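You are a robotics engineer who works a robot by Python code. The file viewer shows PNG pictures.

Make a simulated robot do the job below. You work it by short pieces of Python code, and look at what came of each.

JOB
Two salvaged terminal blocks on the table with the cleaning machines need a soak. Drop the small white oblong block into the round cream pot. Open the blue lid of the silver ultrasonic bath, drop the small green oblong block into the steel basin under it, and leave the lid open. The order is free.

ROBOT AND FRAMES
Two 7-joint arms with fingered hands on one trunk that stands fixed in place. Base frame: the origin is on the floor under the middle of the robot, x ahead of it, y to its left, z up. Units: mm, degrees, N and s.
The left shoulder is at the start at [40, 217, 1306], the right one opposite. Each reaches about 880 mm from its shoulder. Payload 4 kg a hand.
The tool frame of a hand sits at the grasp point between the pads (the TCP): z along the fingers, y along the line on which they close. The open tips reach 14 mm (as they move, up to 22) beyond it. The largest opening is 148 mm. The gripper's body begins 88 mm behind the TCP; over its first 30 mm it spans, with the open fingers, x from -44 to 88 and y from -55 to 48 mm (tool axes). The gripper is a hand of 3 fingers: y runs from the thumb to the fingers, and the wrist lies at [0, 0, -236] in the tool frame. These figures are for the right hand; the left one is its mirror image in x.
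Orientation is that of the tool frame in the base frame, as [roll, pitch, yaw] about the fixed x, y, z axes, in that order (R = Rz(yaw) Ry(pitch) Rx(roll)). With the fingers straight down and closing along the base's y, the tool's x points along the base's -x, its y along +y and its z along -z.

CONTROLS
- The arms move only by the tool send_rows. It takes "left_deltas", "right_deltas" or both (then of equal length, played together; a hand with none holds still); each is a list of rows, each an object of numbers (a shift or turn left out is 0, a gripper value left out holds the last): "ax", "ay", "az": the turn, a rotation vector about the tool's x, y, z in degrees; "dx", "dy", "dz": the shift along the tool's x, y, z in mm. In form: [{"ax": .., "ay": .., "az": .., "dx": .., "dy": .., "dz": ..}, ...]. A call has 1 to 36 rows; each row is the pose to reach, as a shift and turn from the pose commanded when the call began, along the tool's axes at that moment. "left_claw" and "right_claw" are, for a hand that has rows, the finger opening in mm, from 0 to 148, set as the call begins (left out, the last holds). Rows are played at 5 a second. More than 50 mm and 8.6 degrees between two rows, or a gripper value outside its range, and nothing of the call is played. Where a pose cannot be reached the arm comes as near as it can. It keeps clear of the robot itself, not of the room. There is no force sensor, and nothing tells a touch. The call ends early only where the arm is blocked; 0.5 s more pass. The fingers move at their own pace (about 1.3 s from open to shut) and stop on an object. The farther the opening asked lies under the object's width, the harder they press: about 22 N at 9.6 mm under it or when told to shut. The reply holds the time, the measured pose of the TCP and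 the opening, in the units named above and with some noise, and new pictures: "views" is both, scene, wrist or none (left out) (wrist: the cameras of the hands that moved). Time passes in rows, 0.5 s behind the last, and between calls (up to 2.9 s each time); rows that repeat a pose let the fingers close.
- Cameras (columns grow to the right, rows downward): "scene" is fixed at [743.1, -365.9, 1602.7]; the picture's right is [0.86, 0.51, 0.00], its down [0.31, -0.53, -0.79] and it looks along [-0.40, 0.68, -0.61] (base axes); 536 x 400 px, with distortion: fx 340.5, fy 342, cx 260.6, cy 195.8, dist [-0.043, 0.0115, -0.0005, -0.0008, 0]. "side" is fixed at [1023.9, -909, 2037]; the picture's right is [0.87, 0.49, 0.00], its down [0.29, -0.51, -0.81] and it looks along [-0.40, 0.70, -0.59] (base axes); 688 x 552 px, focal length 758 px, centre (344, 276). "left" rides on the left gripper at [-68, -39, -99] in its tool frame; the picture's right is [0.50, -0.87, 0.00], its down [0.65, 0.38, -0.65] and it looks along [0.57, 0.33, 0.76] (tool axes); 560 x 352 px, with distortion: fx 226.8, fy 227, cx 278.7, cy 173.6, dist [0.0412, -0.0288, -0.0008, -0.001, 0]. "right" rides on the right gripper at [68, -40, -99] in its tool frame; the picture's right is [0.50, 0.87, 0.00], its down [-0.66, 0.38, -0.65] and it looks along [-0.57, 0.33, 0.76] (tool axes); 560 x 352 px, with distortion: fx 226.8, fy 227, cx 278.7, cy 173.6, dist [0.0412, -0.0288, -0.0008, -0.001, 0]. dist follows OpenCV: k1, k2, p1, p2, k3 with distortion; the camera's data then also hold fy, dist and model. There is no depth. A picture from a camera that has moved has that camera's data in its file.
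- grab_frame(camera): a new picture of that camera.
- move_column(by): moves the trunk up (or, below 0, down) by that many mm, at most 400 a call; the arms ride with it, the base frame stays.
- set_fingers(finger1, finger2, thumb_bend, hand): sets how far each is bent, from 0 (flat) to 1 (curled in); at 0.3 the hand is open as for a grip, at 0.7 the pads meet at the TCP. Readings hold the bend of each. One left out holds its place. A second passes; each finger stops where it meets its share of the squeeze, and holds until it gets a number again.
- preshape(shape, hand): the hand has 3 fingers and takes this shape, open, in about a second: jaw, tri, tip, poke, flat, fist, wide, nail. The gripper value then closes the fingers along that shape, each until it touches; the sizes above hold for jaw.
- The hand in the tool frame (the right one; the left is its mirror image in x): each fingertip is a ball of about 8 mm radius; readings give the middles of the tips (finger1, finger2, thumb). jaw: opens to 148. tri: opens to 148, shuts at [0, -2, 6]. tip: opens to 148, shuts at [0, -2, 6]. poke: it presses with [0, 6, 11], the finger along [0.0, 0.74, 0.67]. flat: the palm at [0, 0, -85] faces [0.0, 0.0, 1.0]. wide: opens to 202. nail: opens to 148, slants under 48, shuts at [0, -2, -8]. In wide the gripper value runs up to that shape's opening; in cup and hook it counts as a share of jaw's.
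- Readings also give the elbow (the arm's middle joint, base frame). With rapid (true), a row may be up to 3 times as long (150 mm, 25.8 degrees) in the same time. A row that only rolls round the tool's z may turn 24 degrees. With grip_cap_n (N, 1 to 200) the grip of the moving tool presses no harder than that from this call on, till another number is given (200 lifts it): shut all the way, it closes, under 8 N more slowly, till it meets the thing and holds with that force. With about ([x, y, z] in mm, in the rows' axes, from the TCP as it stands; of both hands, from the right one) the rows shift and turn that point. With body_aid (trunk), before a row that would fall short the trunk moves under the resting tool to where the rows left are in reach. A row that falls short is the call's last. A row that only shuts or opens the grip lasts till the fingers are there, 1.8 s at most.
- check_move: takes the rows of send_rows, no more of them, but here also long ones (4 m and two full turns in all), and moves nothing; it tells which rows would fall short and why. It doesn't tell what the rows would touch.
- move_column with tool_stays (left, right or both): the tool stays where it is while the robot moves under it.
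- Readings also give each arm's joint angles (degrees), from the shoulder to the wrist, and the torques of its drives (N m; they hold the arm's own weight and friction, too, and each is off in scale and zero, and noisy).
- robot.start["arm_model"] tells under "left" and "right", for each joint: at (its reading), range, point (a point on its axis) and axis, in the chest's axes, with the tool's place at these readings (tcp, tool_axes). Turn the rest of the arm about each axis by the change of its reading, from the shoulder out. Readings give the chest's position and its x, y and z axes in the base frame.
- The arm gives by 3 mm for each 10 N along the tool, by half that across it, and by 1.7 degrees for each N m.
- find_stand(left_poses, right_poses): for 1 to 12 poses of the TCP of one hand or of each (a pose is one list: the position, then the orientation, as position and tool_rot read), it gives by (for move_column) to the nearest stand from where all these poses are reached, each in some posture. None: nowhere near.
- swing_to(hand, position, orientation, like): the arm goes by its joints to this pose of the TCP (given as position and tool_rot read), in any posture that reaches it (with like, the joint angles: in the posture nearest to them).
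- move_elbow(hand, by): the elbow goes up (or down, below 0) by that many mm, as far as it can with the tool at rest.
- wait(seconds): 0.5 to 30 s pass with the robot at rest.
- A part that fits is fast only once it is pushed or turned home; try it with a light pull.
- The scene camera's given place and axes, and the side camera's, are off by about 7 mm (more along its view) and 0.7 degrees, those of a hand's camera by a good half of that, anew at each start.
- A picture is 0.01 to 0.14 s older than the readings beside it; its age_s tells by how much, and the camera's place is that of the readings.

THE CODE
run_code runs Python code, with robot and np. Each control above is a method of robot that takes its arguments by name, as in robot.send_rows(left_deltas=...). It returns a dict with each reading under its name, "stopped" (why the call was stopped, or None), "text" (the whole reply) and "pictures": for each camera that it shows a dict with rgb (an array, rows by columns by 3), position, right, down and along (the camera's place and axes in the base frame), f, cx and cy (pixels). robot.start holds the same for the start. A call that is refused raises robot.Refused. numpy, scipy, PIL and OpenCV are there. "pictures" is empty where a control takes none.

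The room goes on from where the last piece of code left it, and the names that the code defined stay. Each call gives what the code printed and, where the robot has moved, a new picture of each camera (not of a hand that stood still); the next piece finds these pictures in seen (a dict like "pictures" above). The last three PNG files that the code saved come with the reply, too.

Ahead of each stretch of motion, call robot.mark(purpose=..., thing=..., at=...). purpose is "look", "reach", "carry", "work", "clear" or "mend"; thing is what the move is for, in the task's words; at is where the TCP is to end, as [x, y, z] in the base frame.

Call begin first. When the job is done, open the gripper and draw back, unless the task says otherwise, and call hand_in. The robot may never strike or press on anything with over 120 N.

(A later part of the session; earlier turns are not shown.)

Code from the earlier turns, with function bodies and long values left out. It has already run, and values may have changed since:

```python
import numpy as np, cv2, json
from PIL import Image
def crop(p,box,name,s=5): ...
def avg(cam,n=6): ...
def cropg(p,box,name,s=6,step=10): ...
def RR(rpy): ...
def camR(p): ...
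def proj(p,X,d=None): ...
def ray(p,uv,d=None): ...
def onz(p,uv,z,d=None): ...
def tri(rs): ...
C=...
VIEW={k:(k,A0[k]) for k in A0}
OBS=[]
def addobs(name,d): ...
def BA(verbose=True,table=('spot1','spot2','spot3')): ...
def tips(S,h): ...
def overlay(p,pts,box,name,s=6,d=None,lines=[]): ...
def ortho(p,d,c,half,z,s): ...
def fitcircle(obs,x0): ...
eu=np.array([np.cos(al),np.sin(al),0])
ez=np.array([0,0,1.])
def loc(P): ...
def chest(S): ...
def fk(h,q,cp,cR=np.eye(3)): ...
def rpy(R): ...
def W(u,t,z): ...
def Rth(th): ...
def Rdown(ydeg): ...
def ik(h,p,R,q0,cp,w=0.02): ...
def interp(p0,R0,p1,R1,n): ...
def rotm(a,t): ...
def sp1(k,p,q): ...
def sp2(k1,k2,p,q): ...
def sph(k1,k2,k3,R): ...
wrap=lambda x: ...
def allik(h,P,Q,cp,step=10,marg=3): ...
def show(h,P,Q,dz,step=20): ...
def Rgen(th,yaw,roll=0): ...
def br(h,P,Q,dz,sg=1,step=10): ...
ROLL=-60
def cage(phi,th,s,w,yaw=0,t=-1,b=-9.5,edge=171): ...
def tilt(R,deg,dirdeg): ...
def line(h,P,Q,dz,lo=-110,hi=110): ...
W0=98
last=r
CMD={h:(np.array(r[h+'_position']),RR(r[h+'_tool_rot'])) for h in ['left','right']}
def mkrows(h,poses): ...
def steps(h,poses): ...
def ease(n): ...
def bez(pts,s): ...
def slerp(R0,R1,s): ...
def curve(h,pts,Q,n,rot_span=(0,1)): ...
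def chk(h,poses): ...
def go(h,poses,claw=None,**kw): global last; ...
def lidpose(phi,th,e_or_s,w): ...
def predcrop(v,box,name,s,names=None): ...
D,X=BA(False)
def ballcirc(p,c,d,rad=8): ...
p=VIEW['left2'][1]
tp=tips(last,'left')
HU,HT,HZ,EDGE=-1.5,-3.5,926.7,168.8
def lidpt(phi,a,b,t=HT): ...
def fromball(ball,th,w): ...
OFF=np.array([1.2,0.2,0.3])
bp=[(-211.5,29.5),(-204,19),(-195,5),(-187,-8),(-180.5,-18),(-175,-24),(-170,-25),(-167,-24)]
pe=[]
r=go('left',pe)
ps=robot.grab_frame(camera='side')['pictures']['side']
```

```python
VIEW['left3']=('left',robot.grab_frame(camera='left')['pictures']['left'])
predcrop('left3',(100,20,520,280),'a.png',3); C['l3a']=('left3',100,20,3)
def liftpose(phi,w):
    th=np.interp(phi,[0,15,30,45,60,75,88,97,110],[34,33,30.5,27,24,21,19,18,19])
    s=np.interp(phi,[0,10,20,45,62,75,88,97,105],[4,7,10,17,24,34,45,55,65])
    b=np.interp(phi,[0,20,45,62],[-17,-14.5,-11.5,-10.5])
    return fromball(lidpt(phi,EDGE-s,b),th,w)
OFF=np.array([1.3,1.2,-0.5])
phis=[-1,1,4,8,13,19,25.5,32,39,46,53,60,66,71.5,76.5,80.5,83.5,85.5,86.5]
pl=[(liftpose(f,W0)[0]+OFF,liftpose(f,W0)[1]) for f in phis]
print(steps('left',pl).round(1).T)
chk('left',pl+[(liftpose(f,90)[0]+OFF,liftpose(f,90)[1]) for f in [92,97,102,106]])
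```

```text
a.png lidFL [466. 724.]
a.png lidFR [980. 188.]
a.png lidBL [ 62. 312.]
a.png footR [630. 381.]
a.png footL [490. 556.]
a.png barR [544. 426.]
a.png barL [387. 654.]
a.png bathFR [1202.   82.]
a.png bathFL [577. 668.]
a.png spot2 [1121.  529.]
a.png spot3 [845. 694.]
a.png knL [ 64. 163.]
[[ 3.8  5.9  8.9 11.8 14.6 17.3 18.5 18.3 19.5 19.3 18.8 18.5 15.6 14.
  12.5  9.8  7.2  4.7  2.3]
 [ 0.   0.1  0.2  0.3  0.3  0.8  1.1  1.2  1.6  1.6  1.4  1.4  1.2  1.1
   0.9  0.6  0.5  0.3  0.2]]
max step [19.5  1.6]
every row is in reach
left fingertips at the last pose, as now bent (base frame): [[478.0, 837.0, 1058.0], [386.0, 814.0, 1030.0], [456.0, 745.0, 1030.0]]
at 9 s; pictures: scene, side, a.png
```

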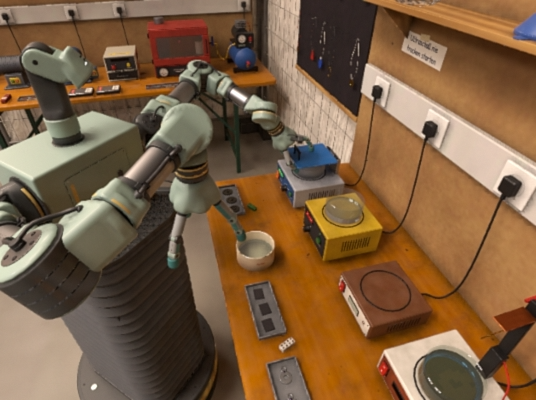

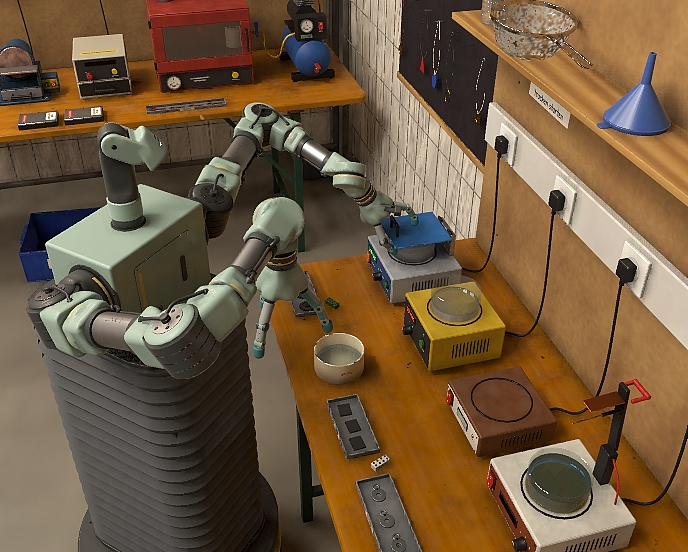

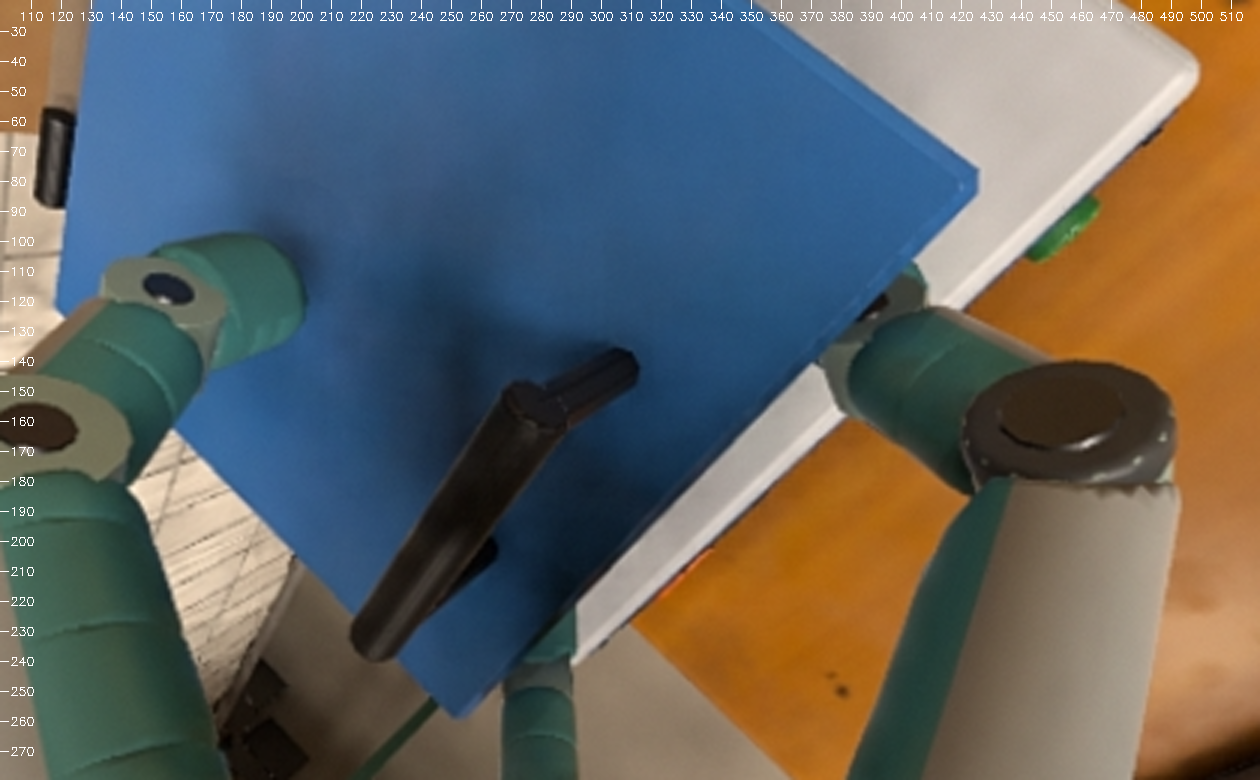

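```python
for n,uv in dict(lidFL=(455,718),lidFR=(963,187),lidBL=(57,309),footR=(622,369),barR=(534,406),barL=(373,643),bathFR=(1192,72),bathFL=(574,662),spot3=(842,691),knL=(55,158)).items(): addobs(n,{'l3a':uv})
robot.mark(purpose='work',thing='blue lid',at=pl[-1][0].round(0).tolist())
r=go('left',pl)
print([loc(c).round(1) for c in tips(r,'left')])
def lidlines(phi):
    return [[lidpt(phi,a,2,HT+t) for a,t in [(10,-75),(EDGE,-75),(EDGE,75),(10,75),(10,-75)]],[lidpt(phi,149.5,b,HT+t) for b,t in [(2,-26),(38.5,-26),(38.5,25),(2,25)]]]
ps=robot.grab_frame(camera='side')['pictures']['side']
overlay(ps,tips(last,'left'),(360,130,520,290),'c.png',7,D['side'],lidlines(86.5))
```

```text
t: 12.8
left_position: [415.2, 773.1, 1065.7]
left_tool_rot: [170.1, 16.4, -165.9]
left_width: 98.6
left_shape: jaw
left_bend: [0.44, 0.44, 0.44]
left_fingertips: [[-48.8, 28.0, 6.1], [49.1, 27.7, 5.8], [0.3, -57.5, 6.5]]
left_joint angles: [85.5, 75.7, -47.4, 52.8, -164.9, 124.3, -150.0]
left_joint torques: [7.92, 1.35, 5.33, 1.87, -0.09, -0.44, 0.15]
left_elbow: [152.3, 565.1, 1171.5]
left joints allow a turn about the tool's z of: [20.0, -320.0]
trunk travel left (down, up): [-325.0, 181.0]
chest position: [3.9, 3.0, 1160.2]
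chest axes: [[1.0, 0.0, -0.0039], [0.0, 1.0, -0.0024], [0.0039, 0.0024, 1.0]]
err [ 1.3 -1.   0.3] [-0.04  0.17 -0.05]
[array([  62.5,   -5.4, 1078.3]), array([ -17.8,   43.4, 1050.9]), array([ -18. ,  -54.8, 1050. ])]
at 13 s; pictures: scene, left, side, c.png
```

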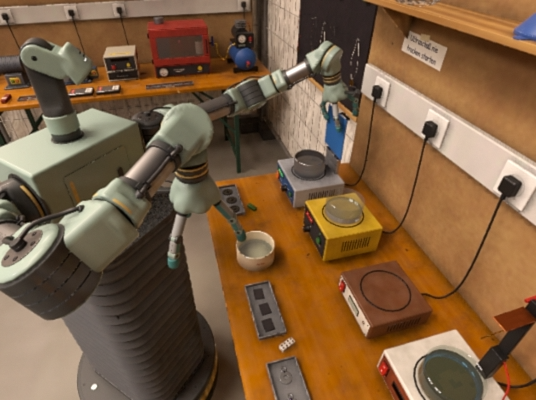

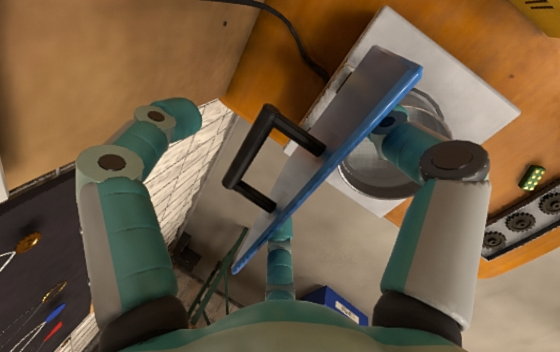

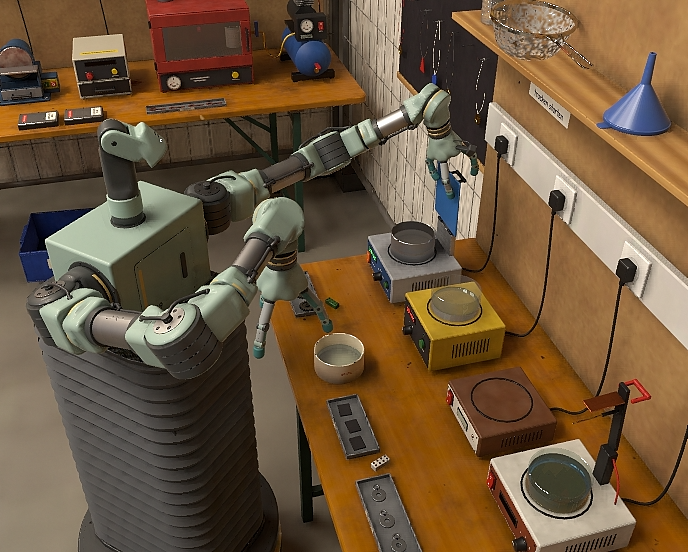

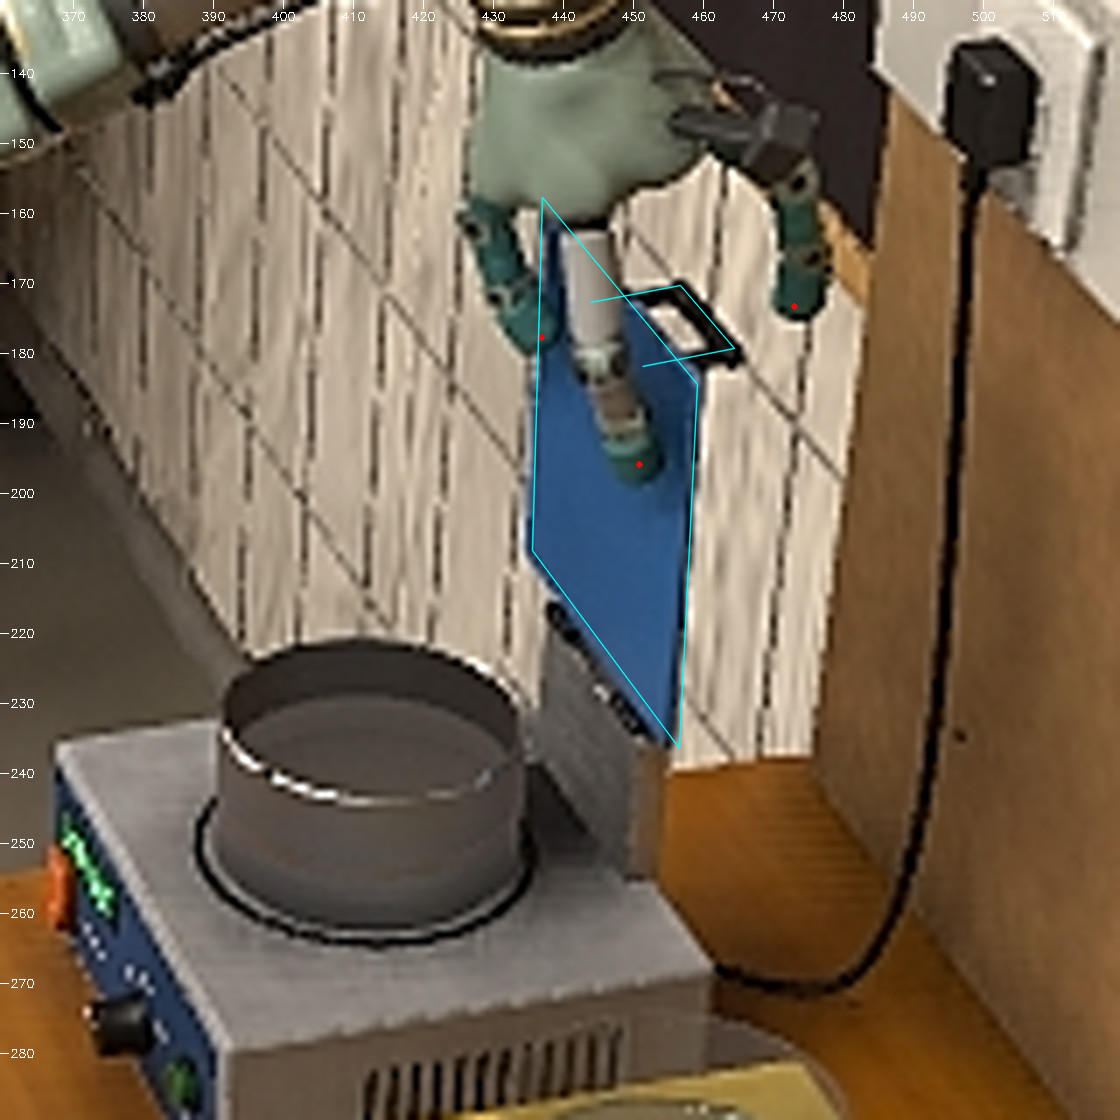

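```python
VIEW['left4']=('left',robot.grab_frame(camera='left')['pictures']['left'])
D,X=BA(False)
print({k:v.round(2) for k,v in D.items()})
for n in ['lidFL','lidFR','lidBR','lidBL','footR','footL','barR','barL','knR','knL']: print(n,loc(X[n]).round(1))
overlay(VIEW['left4'][1],tips(last,'left'),(130,0,560,300),'a.png',3,D['left'],lidlines(86.5))
VIEW['side4']=('side',ps)
```

```text
{'scene': array([ 1.45, -1.57,  4.42, -0.1 ,  0.56, -0.48]), 'side': array([ 0.22, -5.75, -0.23, -0.19,  0.47, -0.73]), 'left': array([-3.24, -0.07, -1.61,  0.59, -0.22,  0.01]), 'right': array([ 2.68,  1.95,  6.82, -0.28, -0.33, -0.33])}
lidFL [-167.3   77.6  922.6]
lidFR [-166.8  -74.   924.3]
lidBR [ -9.2 -73.5 927. ]
lidBL [ -7.   75.7 926.6]
footR [-146.7  -25.3  927. ]
footL [-147.1   25.2  927.8]
barR [-145.7  -26.3  956.9]
barL [-147.8   26.2  962.5]
knR [  3.  -33.4 922.4]
knL [  1.2  34.3 925.5]
at 13 s; pictures: a.png
```

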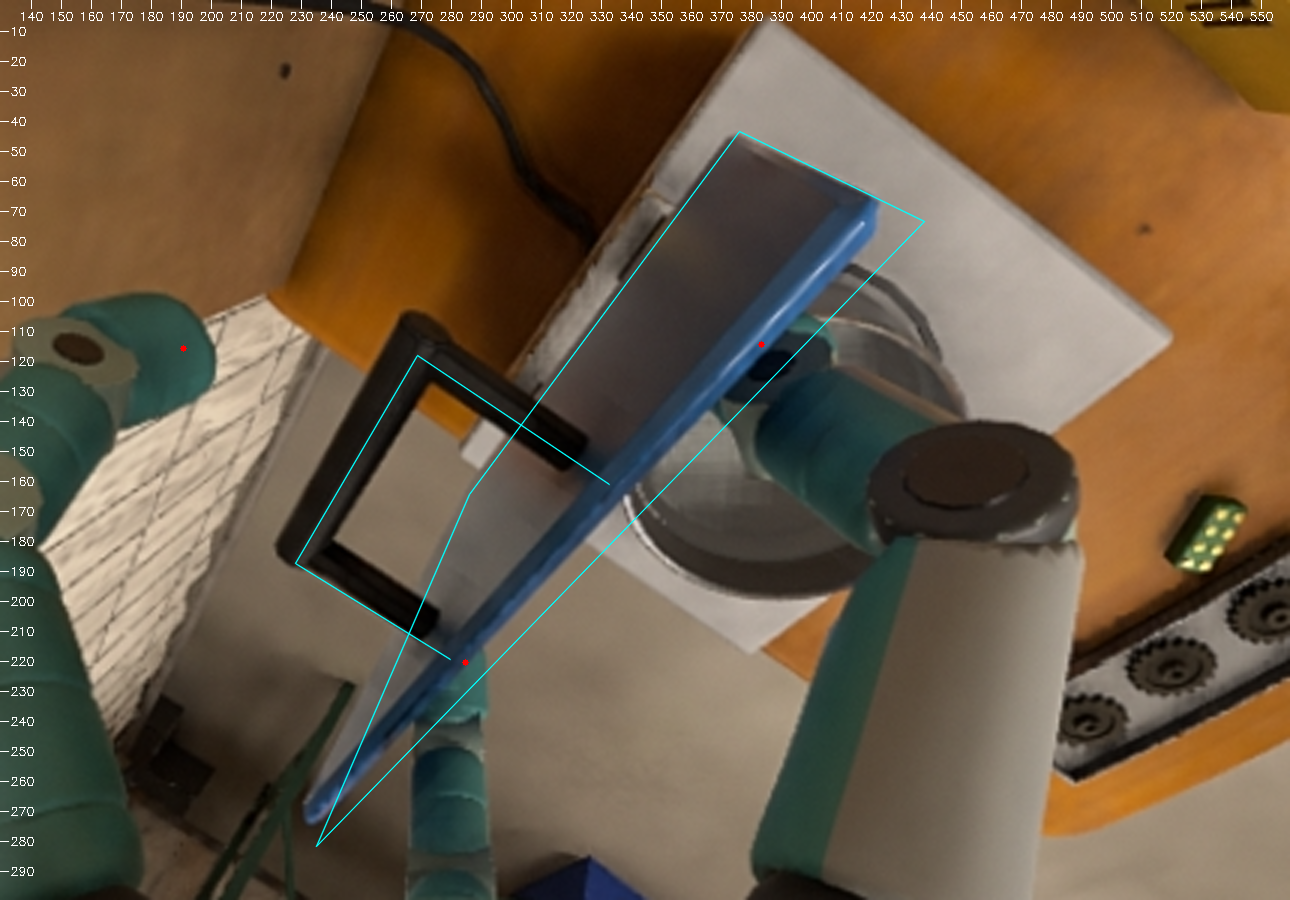

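```python
OFF=np.array([0.,1.2,-0.5])
W1=88
pl=[(liftpose(f,W1)[0]+OFF,liftpose(f,W1)[1]) for f in [88,89.5,90.5,91]]
print(steps('left',pl).round(1).T)
robot.mark(purpose='work',thing='blue lid',at=pl[-1][0].round(0).tolist())
r=go('left',pl,claw=W1)
print([loc(c).round(1) for c in tips(r,'left')])
ps=robot.grab_frame(camera='side')['pictures']['side']
overlay(ps,tips(last,'left'),(360,130,520,290),'c.png',7,D['side'],lidlines(93))
```

```text
[[2.  3.6 2.4 1.2]
 [0.2 0.2 0.1 0.1]]
t: 14.2
left_position: [419.9, 779.1, 1062.9]
left_tool_rot: [170.6, 15.8, -165.9]
left_width: 60.9
left_shape: jaw
left_bend: [0.52, 0.57, 0.53]
left_fingertips: [[-34.9, 20.8, 6.5], [31.2, 13.4, 4.9], [-0.3, -38.4, 5.1]]
left_joint angles: [94.8, 74.7, -60.3, 47.4, -158.9, 120.0, -149.0]
left_joint torques: [7.12, -0.61, 5.3, 1.88, -0.29, -0.6, 0.11]
left_elbow: [158.6, 563.8, 1181.7]
left joints allow a turn about the tool's z of: [20.0, -320.0]
trunk travel left (down, up): [-331.0, 175.0]
chest position: [5.0, 1.9, 1155.8]
chest axes: [[1.0, -0.0001, -0.0036], [0.0001, 1.0, -0.002], [0.0036, 0.002, 1.0]]
err [ 2.1 -0.3  2.1] [-0.25  0.24 -0.19]
[array([  55.5,   -3.9, 1069.5]), array([  -2.8,   22.9, 1051.9]), array([  -1.6,  -37.7, 1052.1])]
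at 14 s; pictures: scene, left, side, c.png
```

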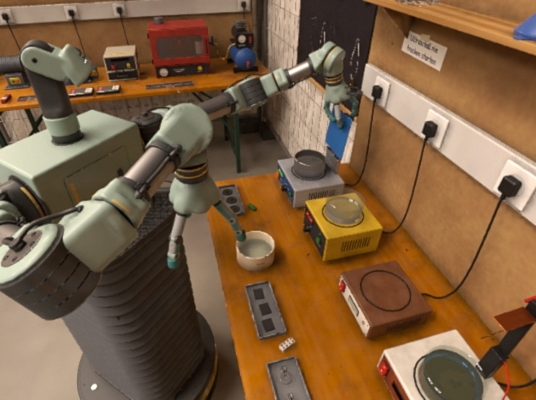

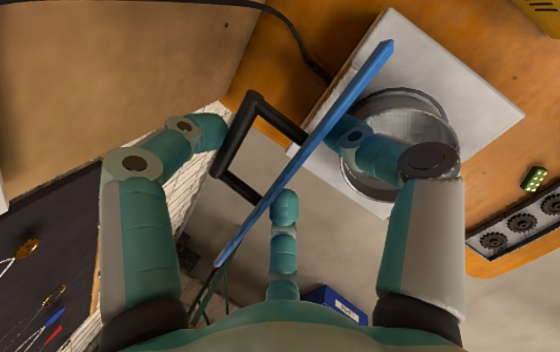

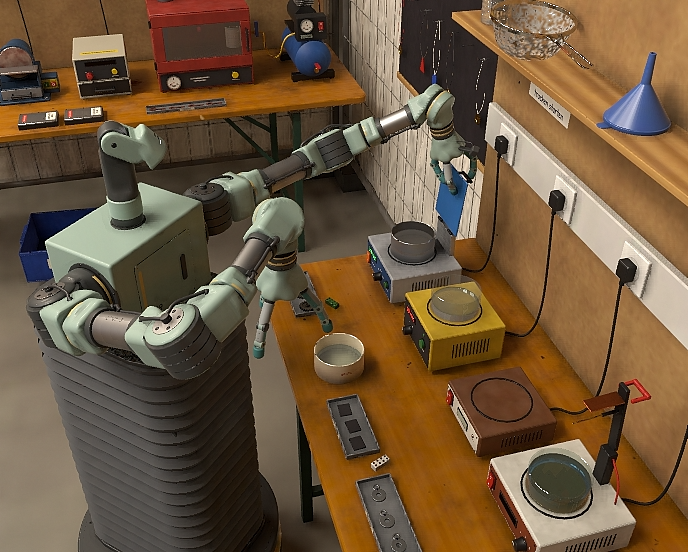

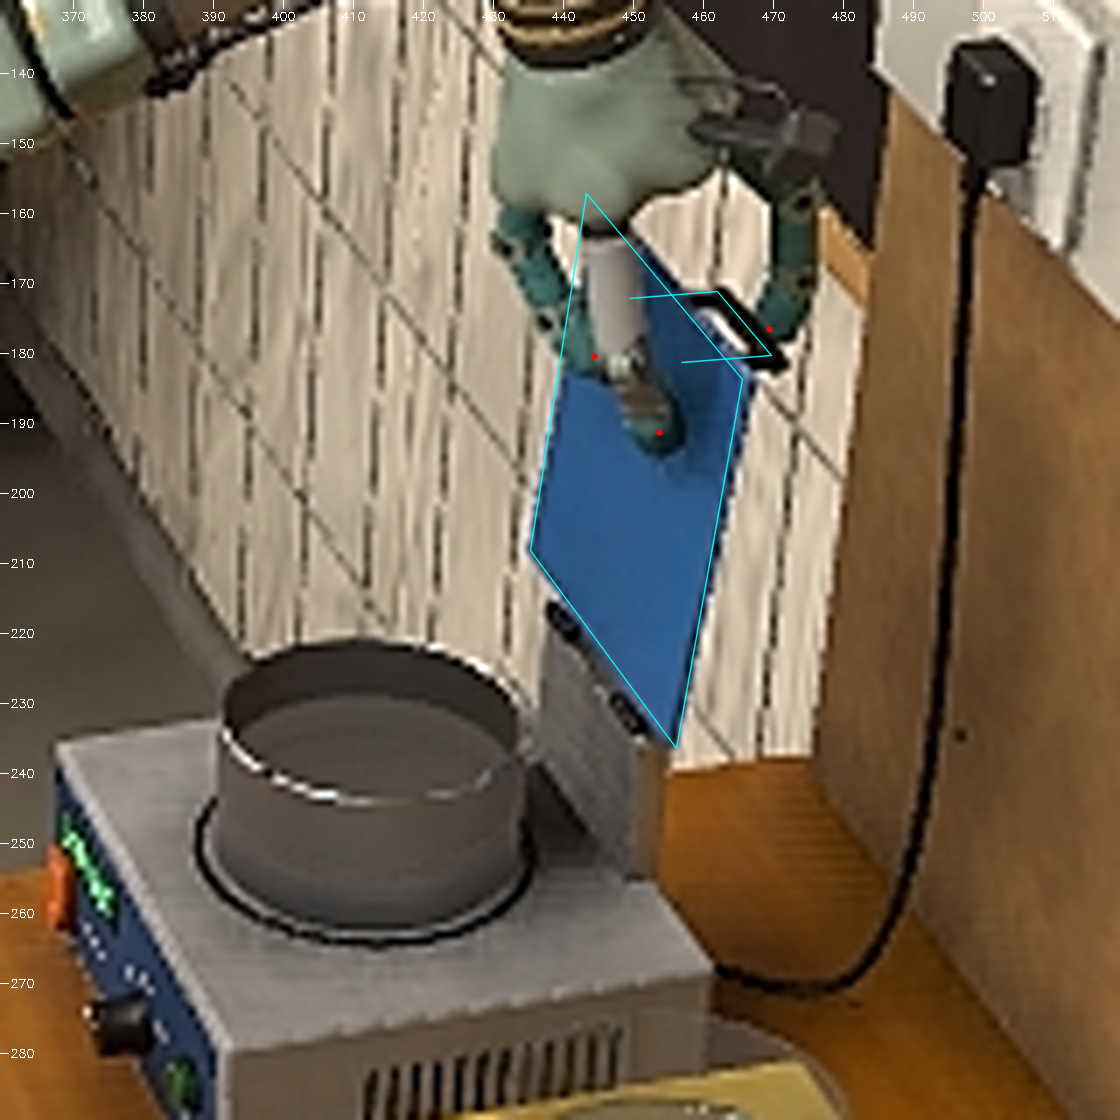

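```python
P,Q=CMD['left']
pl=[(P+eu*k-ez*k*0.5,Q) for k in [1.5,3,4.5,5.5]]
robot.mark(purpose='work',thing='blue lid',at=pl[-1][0].round(0).tolist())
r=go('left',pl,claw=106)
print([loc(c).round(1) for c in tips(r,'left')])
ps=robot.grab_frame(camera='side')['pictures']['side']
overlay(ps,tips(last,'left'),(360,130,520,290),'c.png',7,D['side'],lidlines(93))
```

```text
t: 16.2
left_position: [422.4, 782.3, 1059.4]
left_tool_rot: [170.3, 16.1, -165.8]
left_width: 102.2
left_shape: jaw
left_bend: [0.42, 0.42, 0.43]
left_fingertips: [[-53.4, 30.1, 5.8], [51.7, 29.9, 6.6], [-0.3, -61.7, 6.0]]
left_joint angles: [98.8, 74.4, -67.1, 45.6, -154.5, 116.7, -147.4]
left_joint torques: [7.65, -2.75, 5.21, 1.72, -0.04, -0.2, 0.13]
left_elbow: [163.1, 558.1, 1185.9]
left joints allow a turn about the tool's z of: [30.0, -320.0]
trunk travel left (down, up): [-331.0, 175.0]
chest position: [4.5, 2.3, 1153.6]
chest axes: [[1.0, 0.0, -0.0039], [0.0, 1.0, -0.0026], [0.0039, 0.0026, 1.0]]
err [ 0.7 -1.   1.3] [ 0.11  0.02 -0.01]
[array([  78.9,   -4.6, 1073.6]), array([  -7.2,   47.9, 1043.7]), array([  -8.1,  -57.5, 1043.8])]
at 16 s; pictures: scene, left, side, c.png
```

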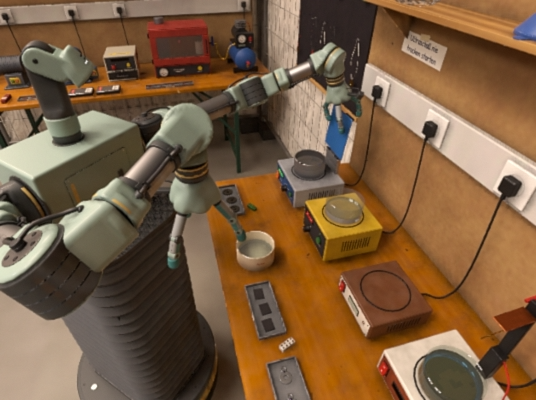

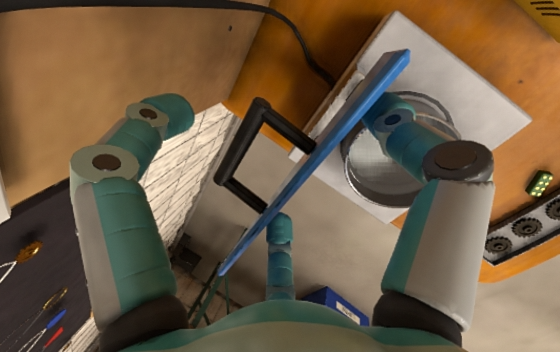

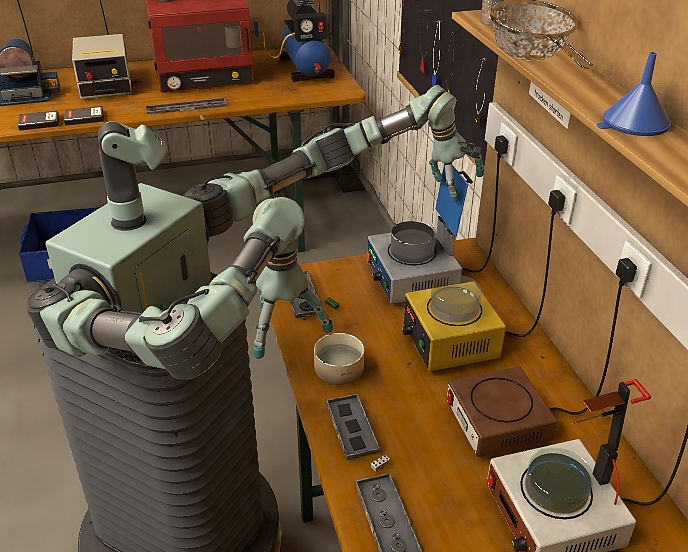

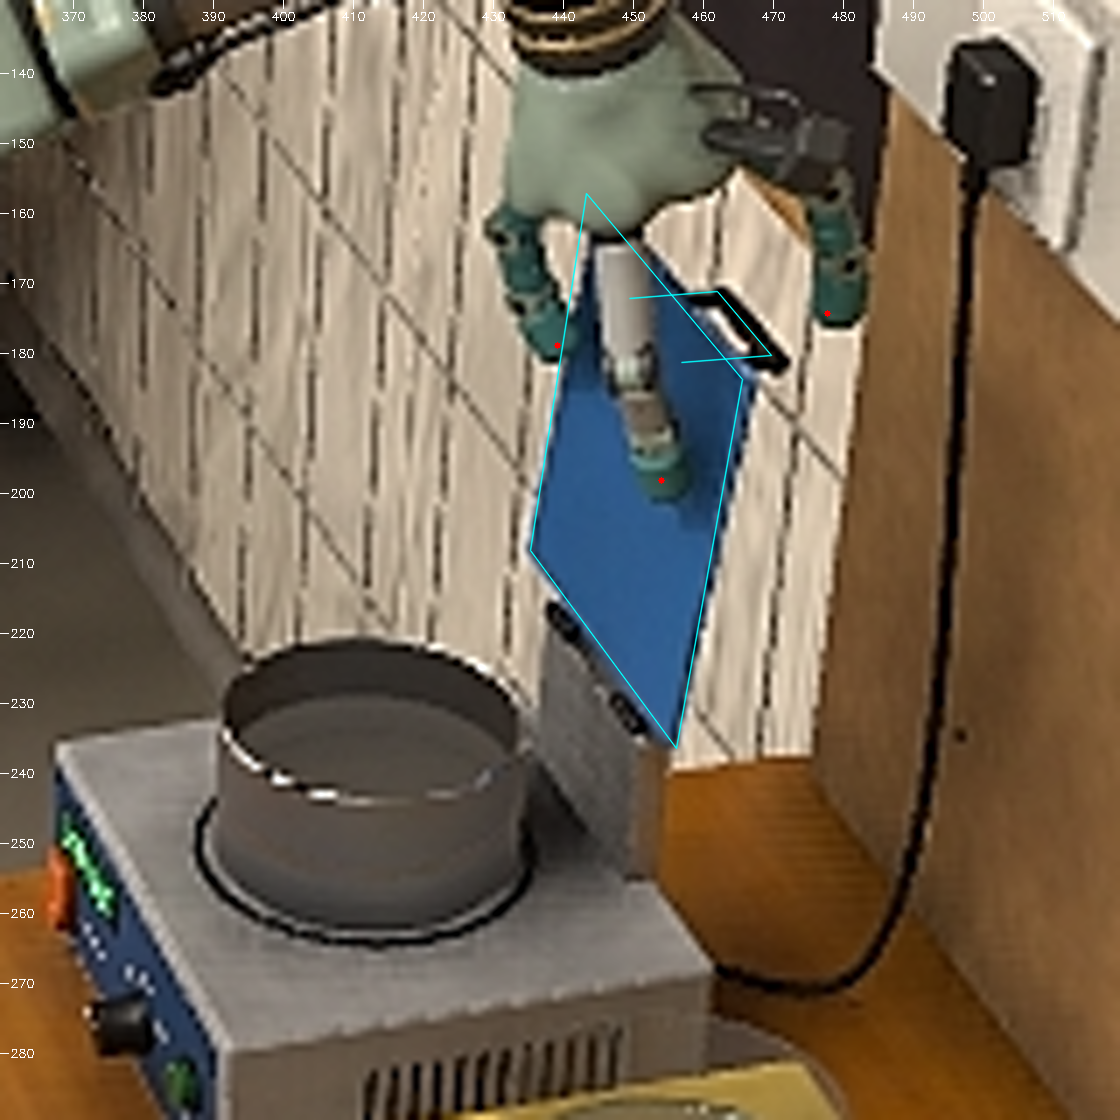

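```python
VIEW['left5']=('left',robot.grab_frame(camera='left')['pictures']['left'])
P,Q=CMD['left']
Pc=W(-62,-18,1122)
pc=curve('left',[P-Q[:,2]*55,W(-5,-8,1128),Pc],Rgen(14,0,ROLL),8)
tl_=np.array(last['left_fingertips'])
for a,b in pc: print([loc(a+b@t).round(0)[[0,2]].tolist() for t in tl_])
chk('left',pc)
```

```text
[[77.0, 1079.0], [-9.0, 1049.0], [-10.0, 1050.0]]
[[73.0, 1091.0], [-14.0, 1062.0], [-15.0, 1062.0]]
[[66.0, 1107.0], [-21.0, 1079.0], [-22.0, 1080.0]]
[[54.0, 1123.0], [-33.0, 1097.0], [-34.0, 1097.0]]
[[37.0, 1132.0], [-51.0, 1107.0], [-52.0, 1107.0]]
[[19.0, 1133.0], [-69.0, 1109.0], [-70.0, 1109.0]]
[[6.0, 1132.0], [-82.0, 1109.0], [-83.0, 1109.0]]
[[-1.0, 1131.0], [-89.0, 1108.0], [-90.0, 1109.0]]
max step [20.8  0.8]
every row is in reach
left fingertips at the last pose, as now bent (base frame): [[419.0, 756.0, 1133.0], [320.0, 730.0, 1111.0], [394.0, 656.0, 1110.0]]
at 16 s; pictures: scene, side
```

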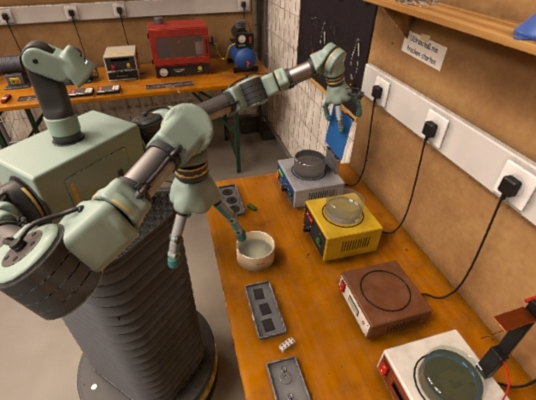

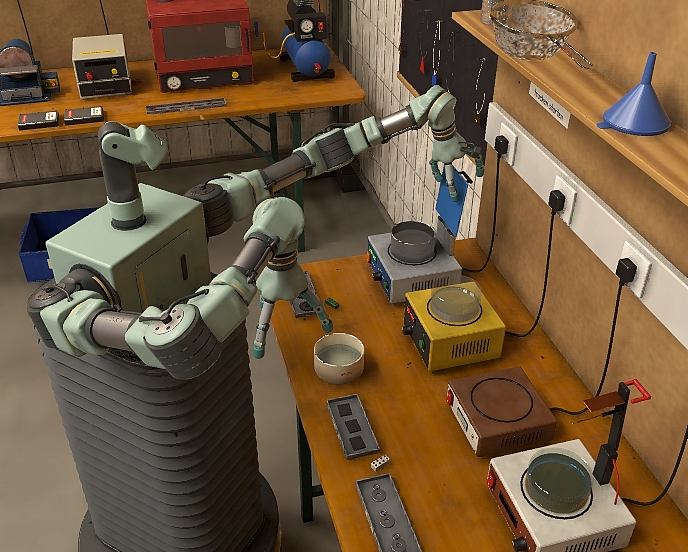

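```python
robot.mark(purpose='clear',thing='blue lid',at=Pc.round(0).tolist())
r=go('left',pc)
im=[]
for v in ['left','right']:
    cropg(VIEW[v][1],(60,50,200,200),'t.png',4,10); a=np.array(Image.open('t.png'))
    cropg(VIEW[v][1],(380,50,520,200),'t.png',4,10); b=np.array(Image.open('t.png'))
    cropg(VIEW[v][1],(250,200,310,350),'t.png',4,10); c=np.array(Image.open('t.png'))
    im.append(np.hstack([a,b,c]))
Image.fromarray(np.vstack(im)).save('a.png')
```

```text
t: 18.1
left_position: [377.9, 714.1, 1123.0]
left_tool_rot: [172.6, 12.4, -165.5]
left_width: 102.2
left_shape: jaw
left_bend: [0.42, 0.42, 0.43]
left_fingertips: [[-53.4, 30.1, 5.8], [51.7, 29.9, 6.6], [-0.3, -61.7, 6.0]]
left_joint angles: [134.0, 79.9, -102.3, 66.0, -157.2, 138.9, -147.6]
left_joint torques: [5.89, -14.62, 6.02, 0.63, -0.28, -0.18, 0.06]
left_elbow: [111.2, 569.4, 1214.6]
left joints allow a turn about the tool's z of: [30.0, -320.0]
trunk travel left (down, up): [-326.0, 180.0]
chest position: [4.1, 2.2, 1153.4]
chest axes: [[1.0, -0.0001, -0.0035], [0.0, 1.0, -0.0025], [0.0035, 0.0025, 1.0]]
err [ 2.1 -0.5  1. ] [ 0.36 -0.22 -0.28]
at 18 s; pictures: scene, left, side, t.png, a.png
```

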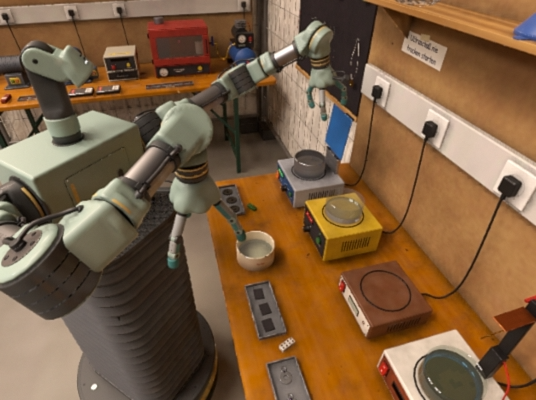

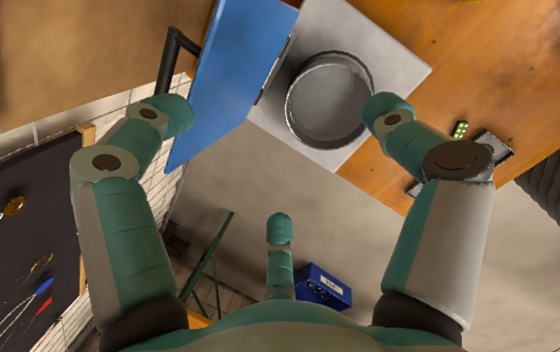

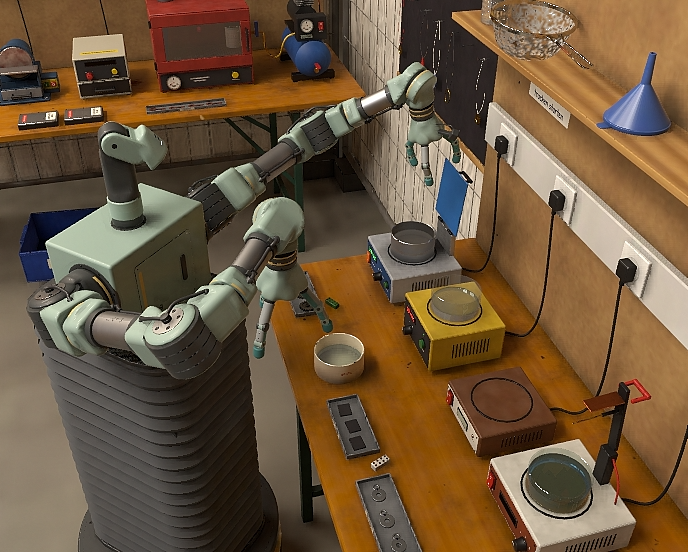

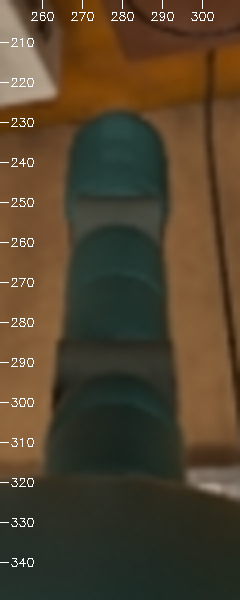

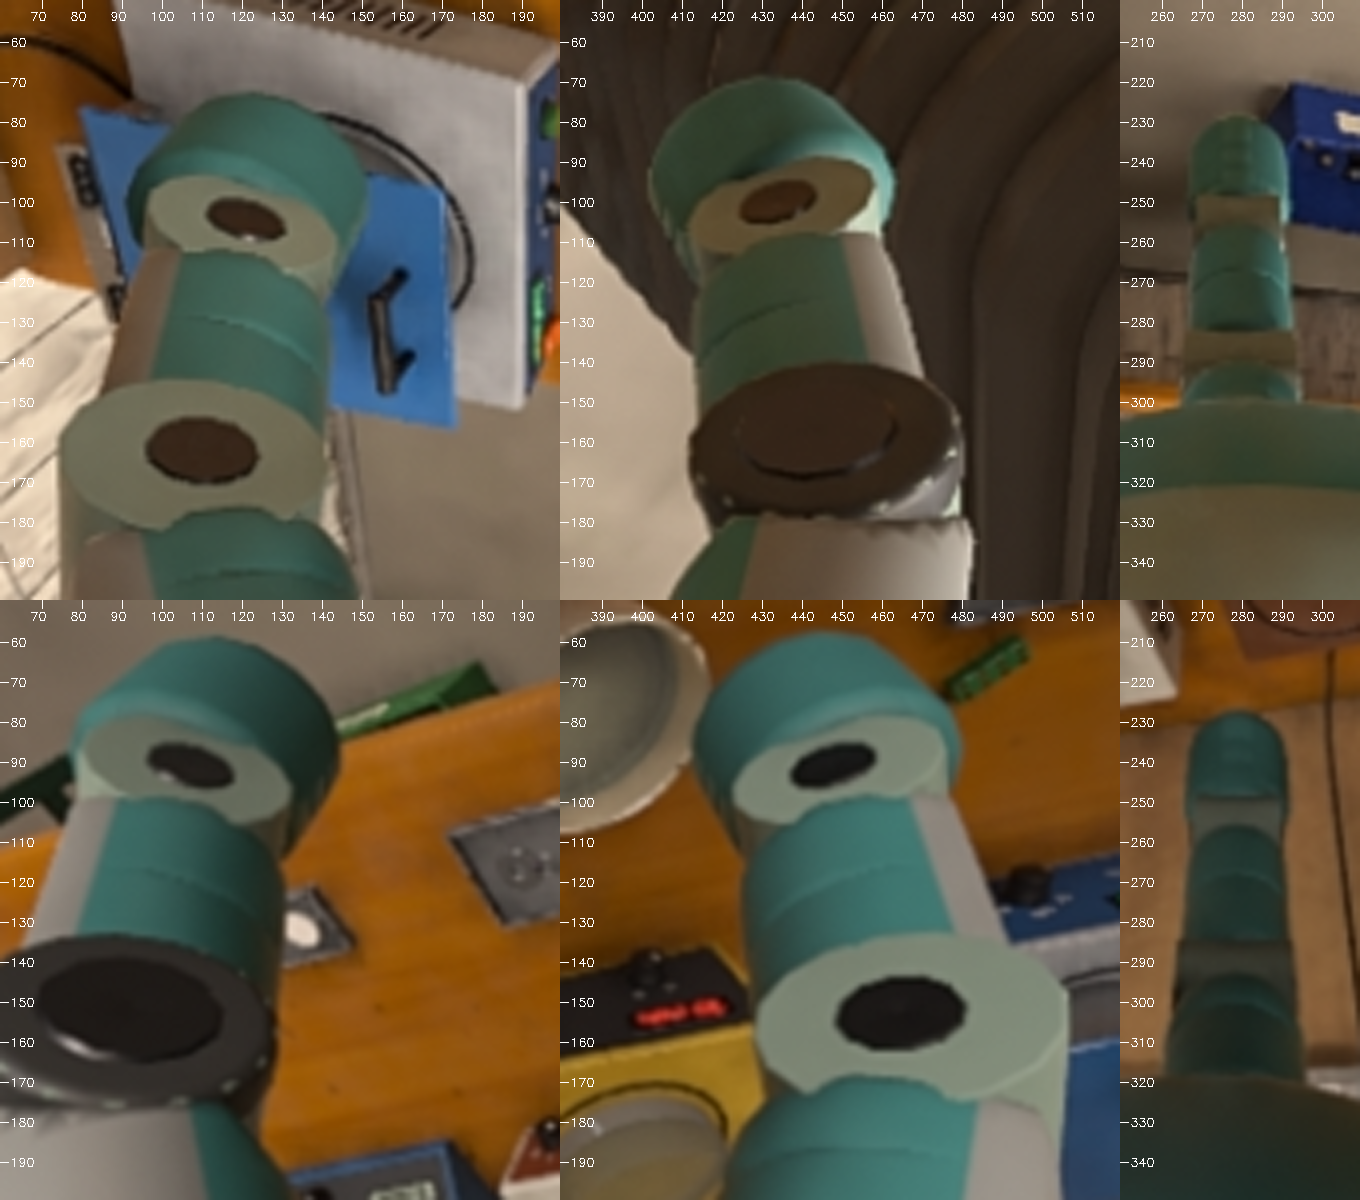

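```python
VIEW['left6']=('left',robot.grab_frame(camera='left')['pictures']['left'])
VIEW['side6']=('side',robot.grab_frame(camera='side')['pictures']['side'])
predcrop('left6',(230,0,530,200),'a.png',4); C['l6a']=('left6',230,0,4)
predcrop('left4',(460,40,560,280),'b.png',5); C['l4b']=('left4',460,40,5)
overlay(VIEW['side6'][1],[],(360,130,520,290),'c.png',7,D['side'],lidlines(93))
```

```text
a.png lidFL [423. 719.]
a.png lidFR [744. 392.]
a.png lidBR [305.  73.]
a.png lidBL [ 75. 496.]
a.png footR [572. 488.]
a.png footL [470. 602.]
a.png barR [583. 518.]
a.png barL [472. 653.]
a.png bathFR [810. 277.]
a.png bathFL [415. 693.]
a.png spot1 [1126.  562.]
a.png spot2 [752. 519.]
a.png spot3 [571. 681.]
a.png gear1 [1007.  616.]
a.png gear2 [896. 692.]
a.png gear3 [811. 764.]
a.png green [926. 533.]
a.png knR [200. 189.]
a.png knL [106. 386.]
b.png lidFR [258. 568.]
b.png bathFR [297. 369.]
b.png spot2 [101. 664.]
b.png gear1 [471. 826.]
b.png gear2 [295. 919.]
b.png gear3 [ 155. 1007.]
b.png green [371. 706.]
at 18 s; pictures: a.png, b.png, c.png
```

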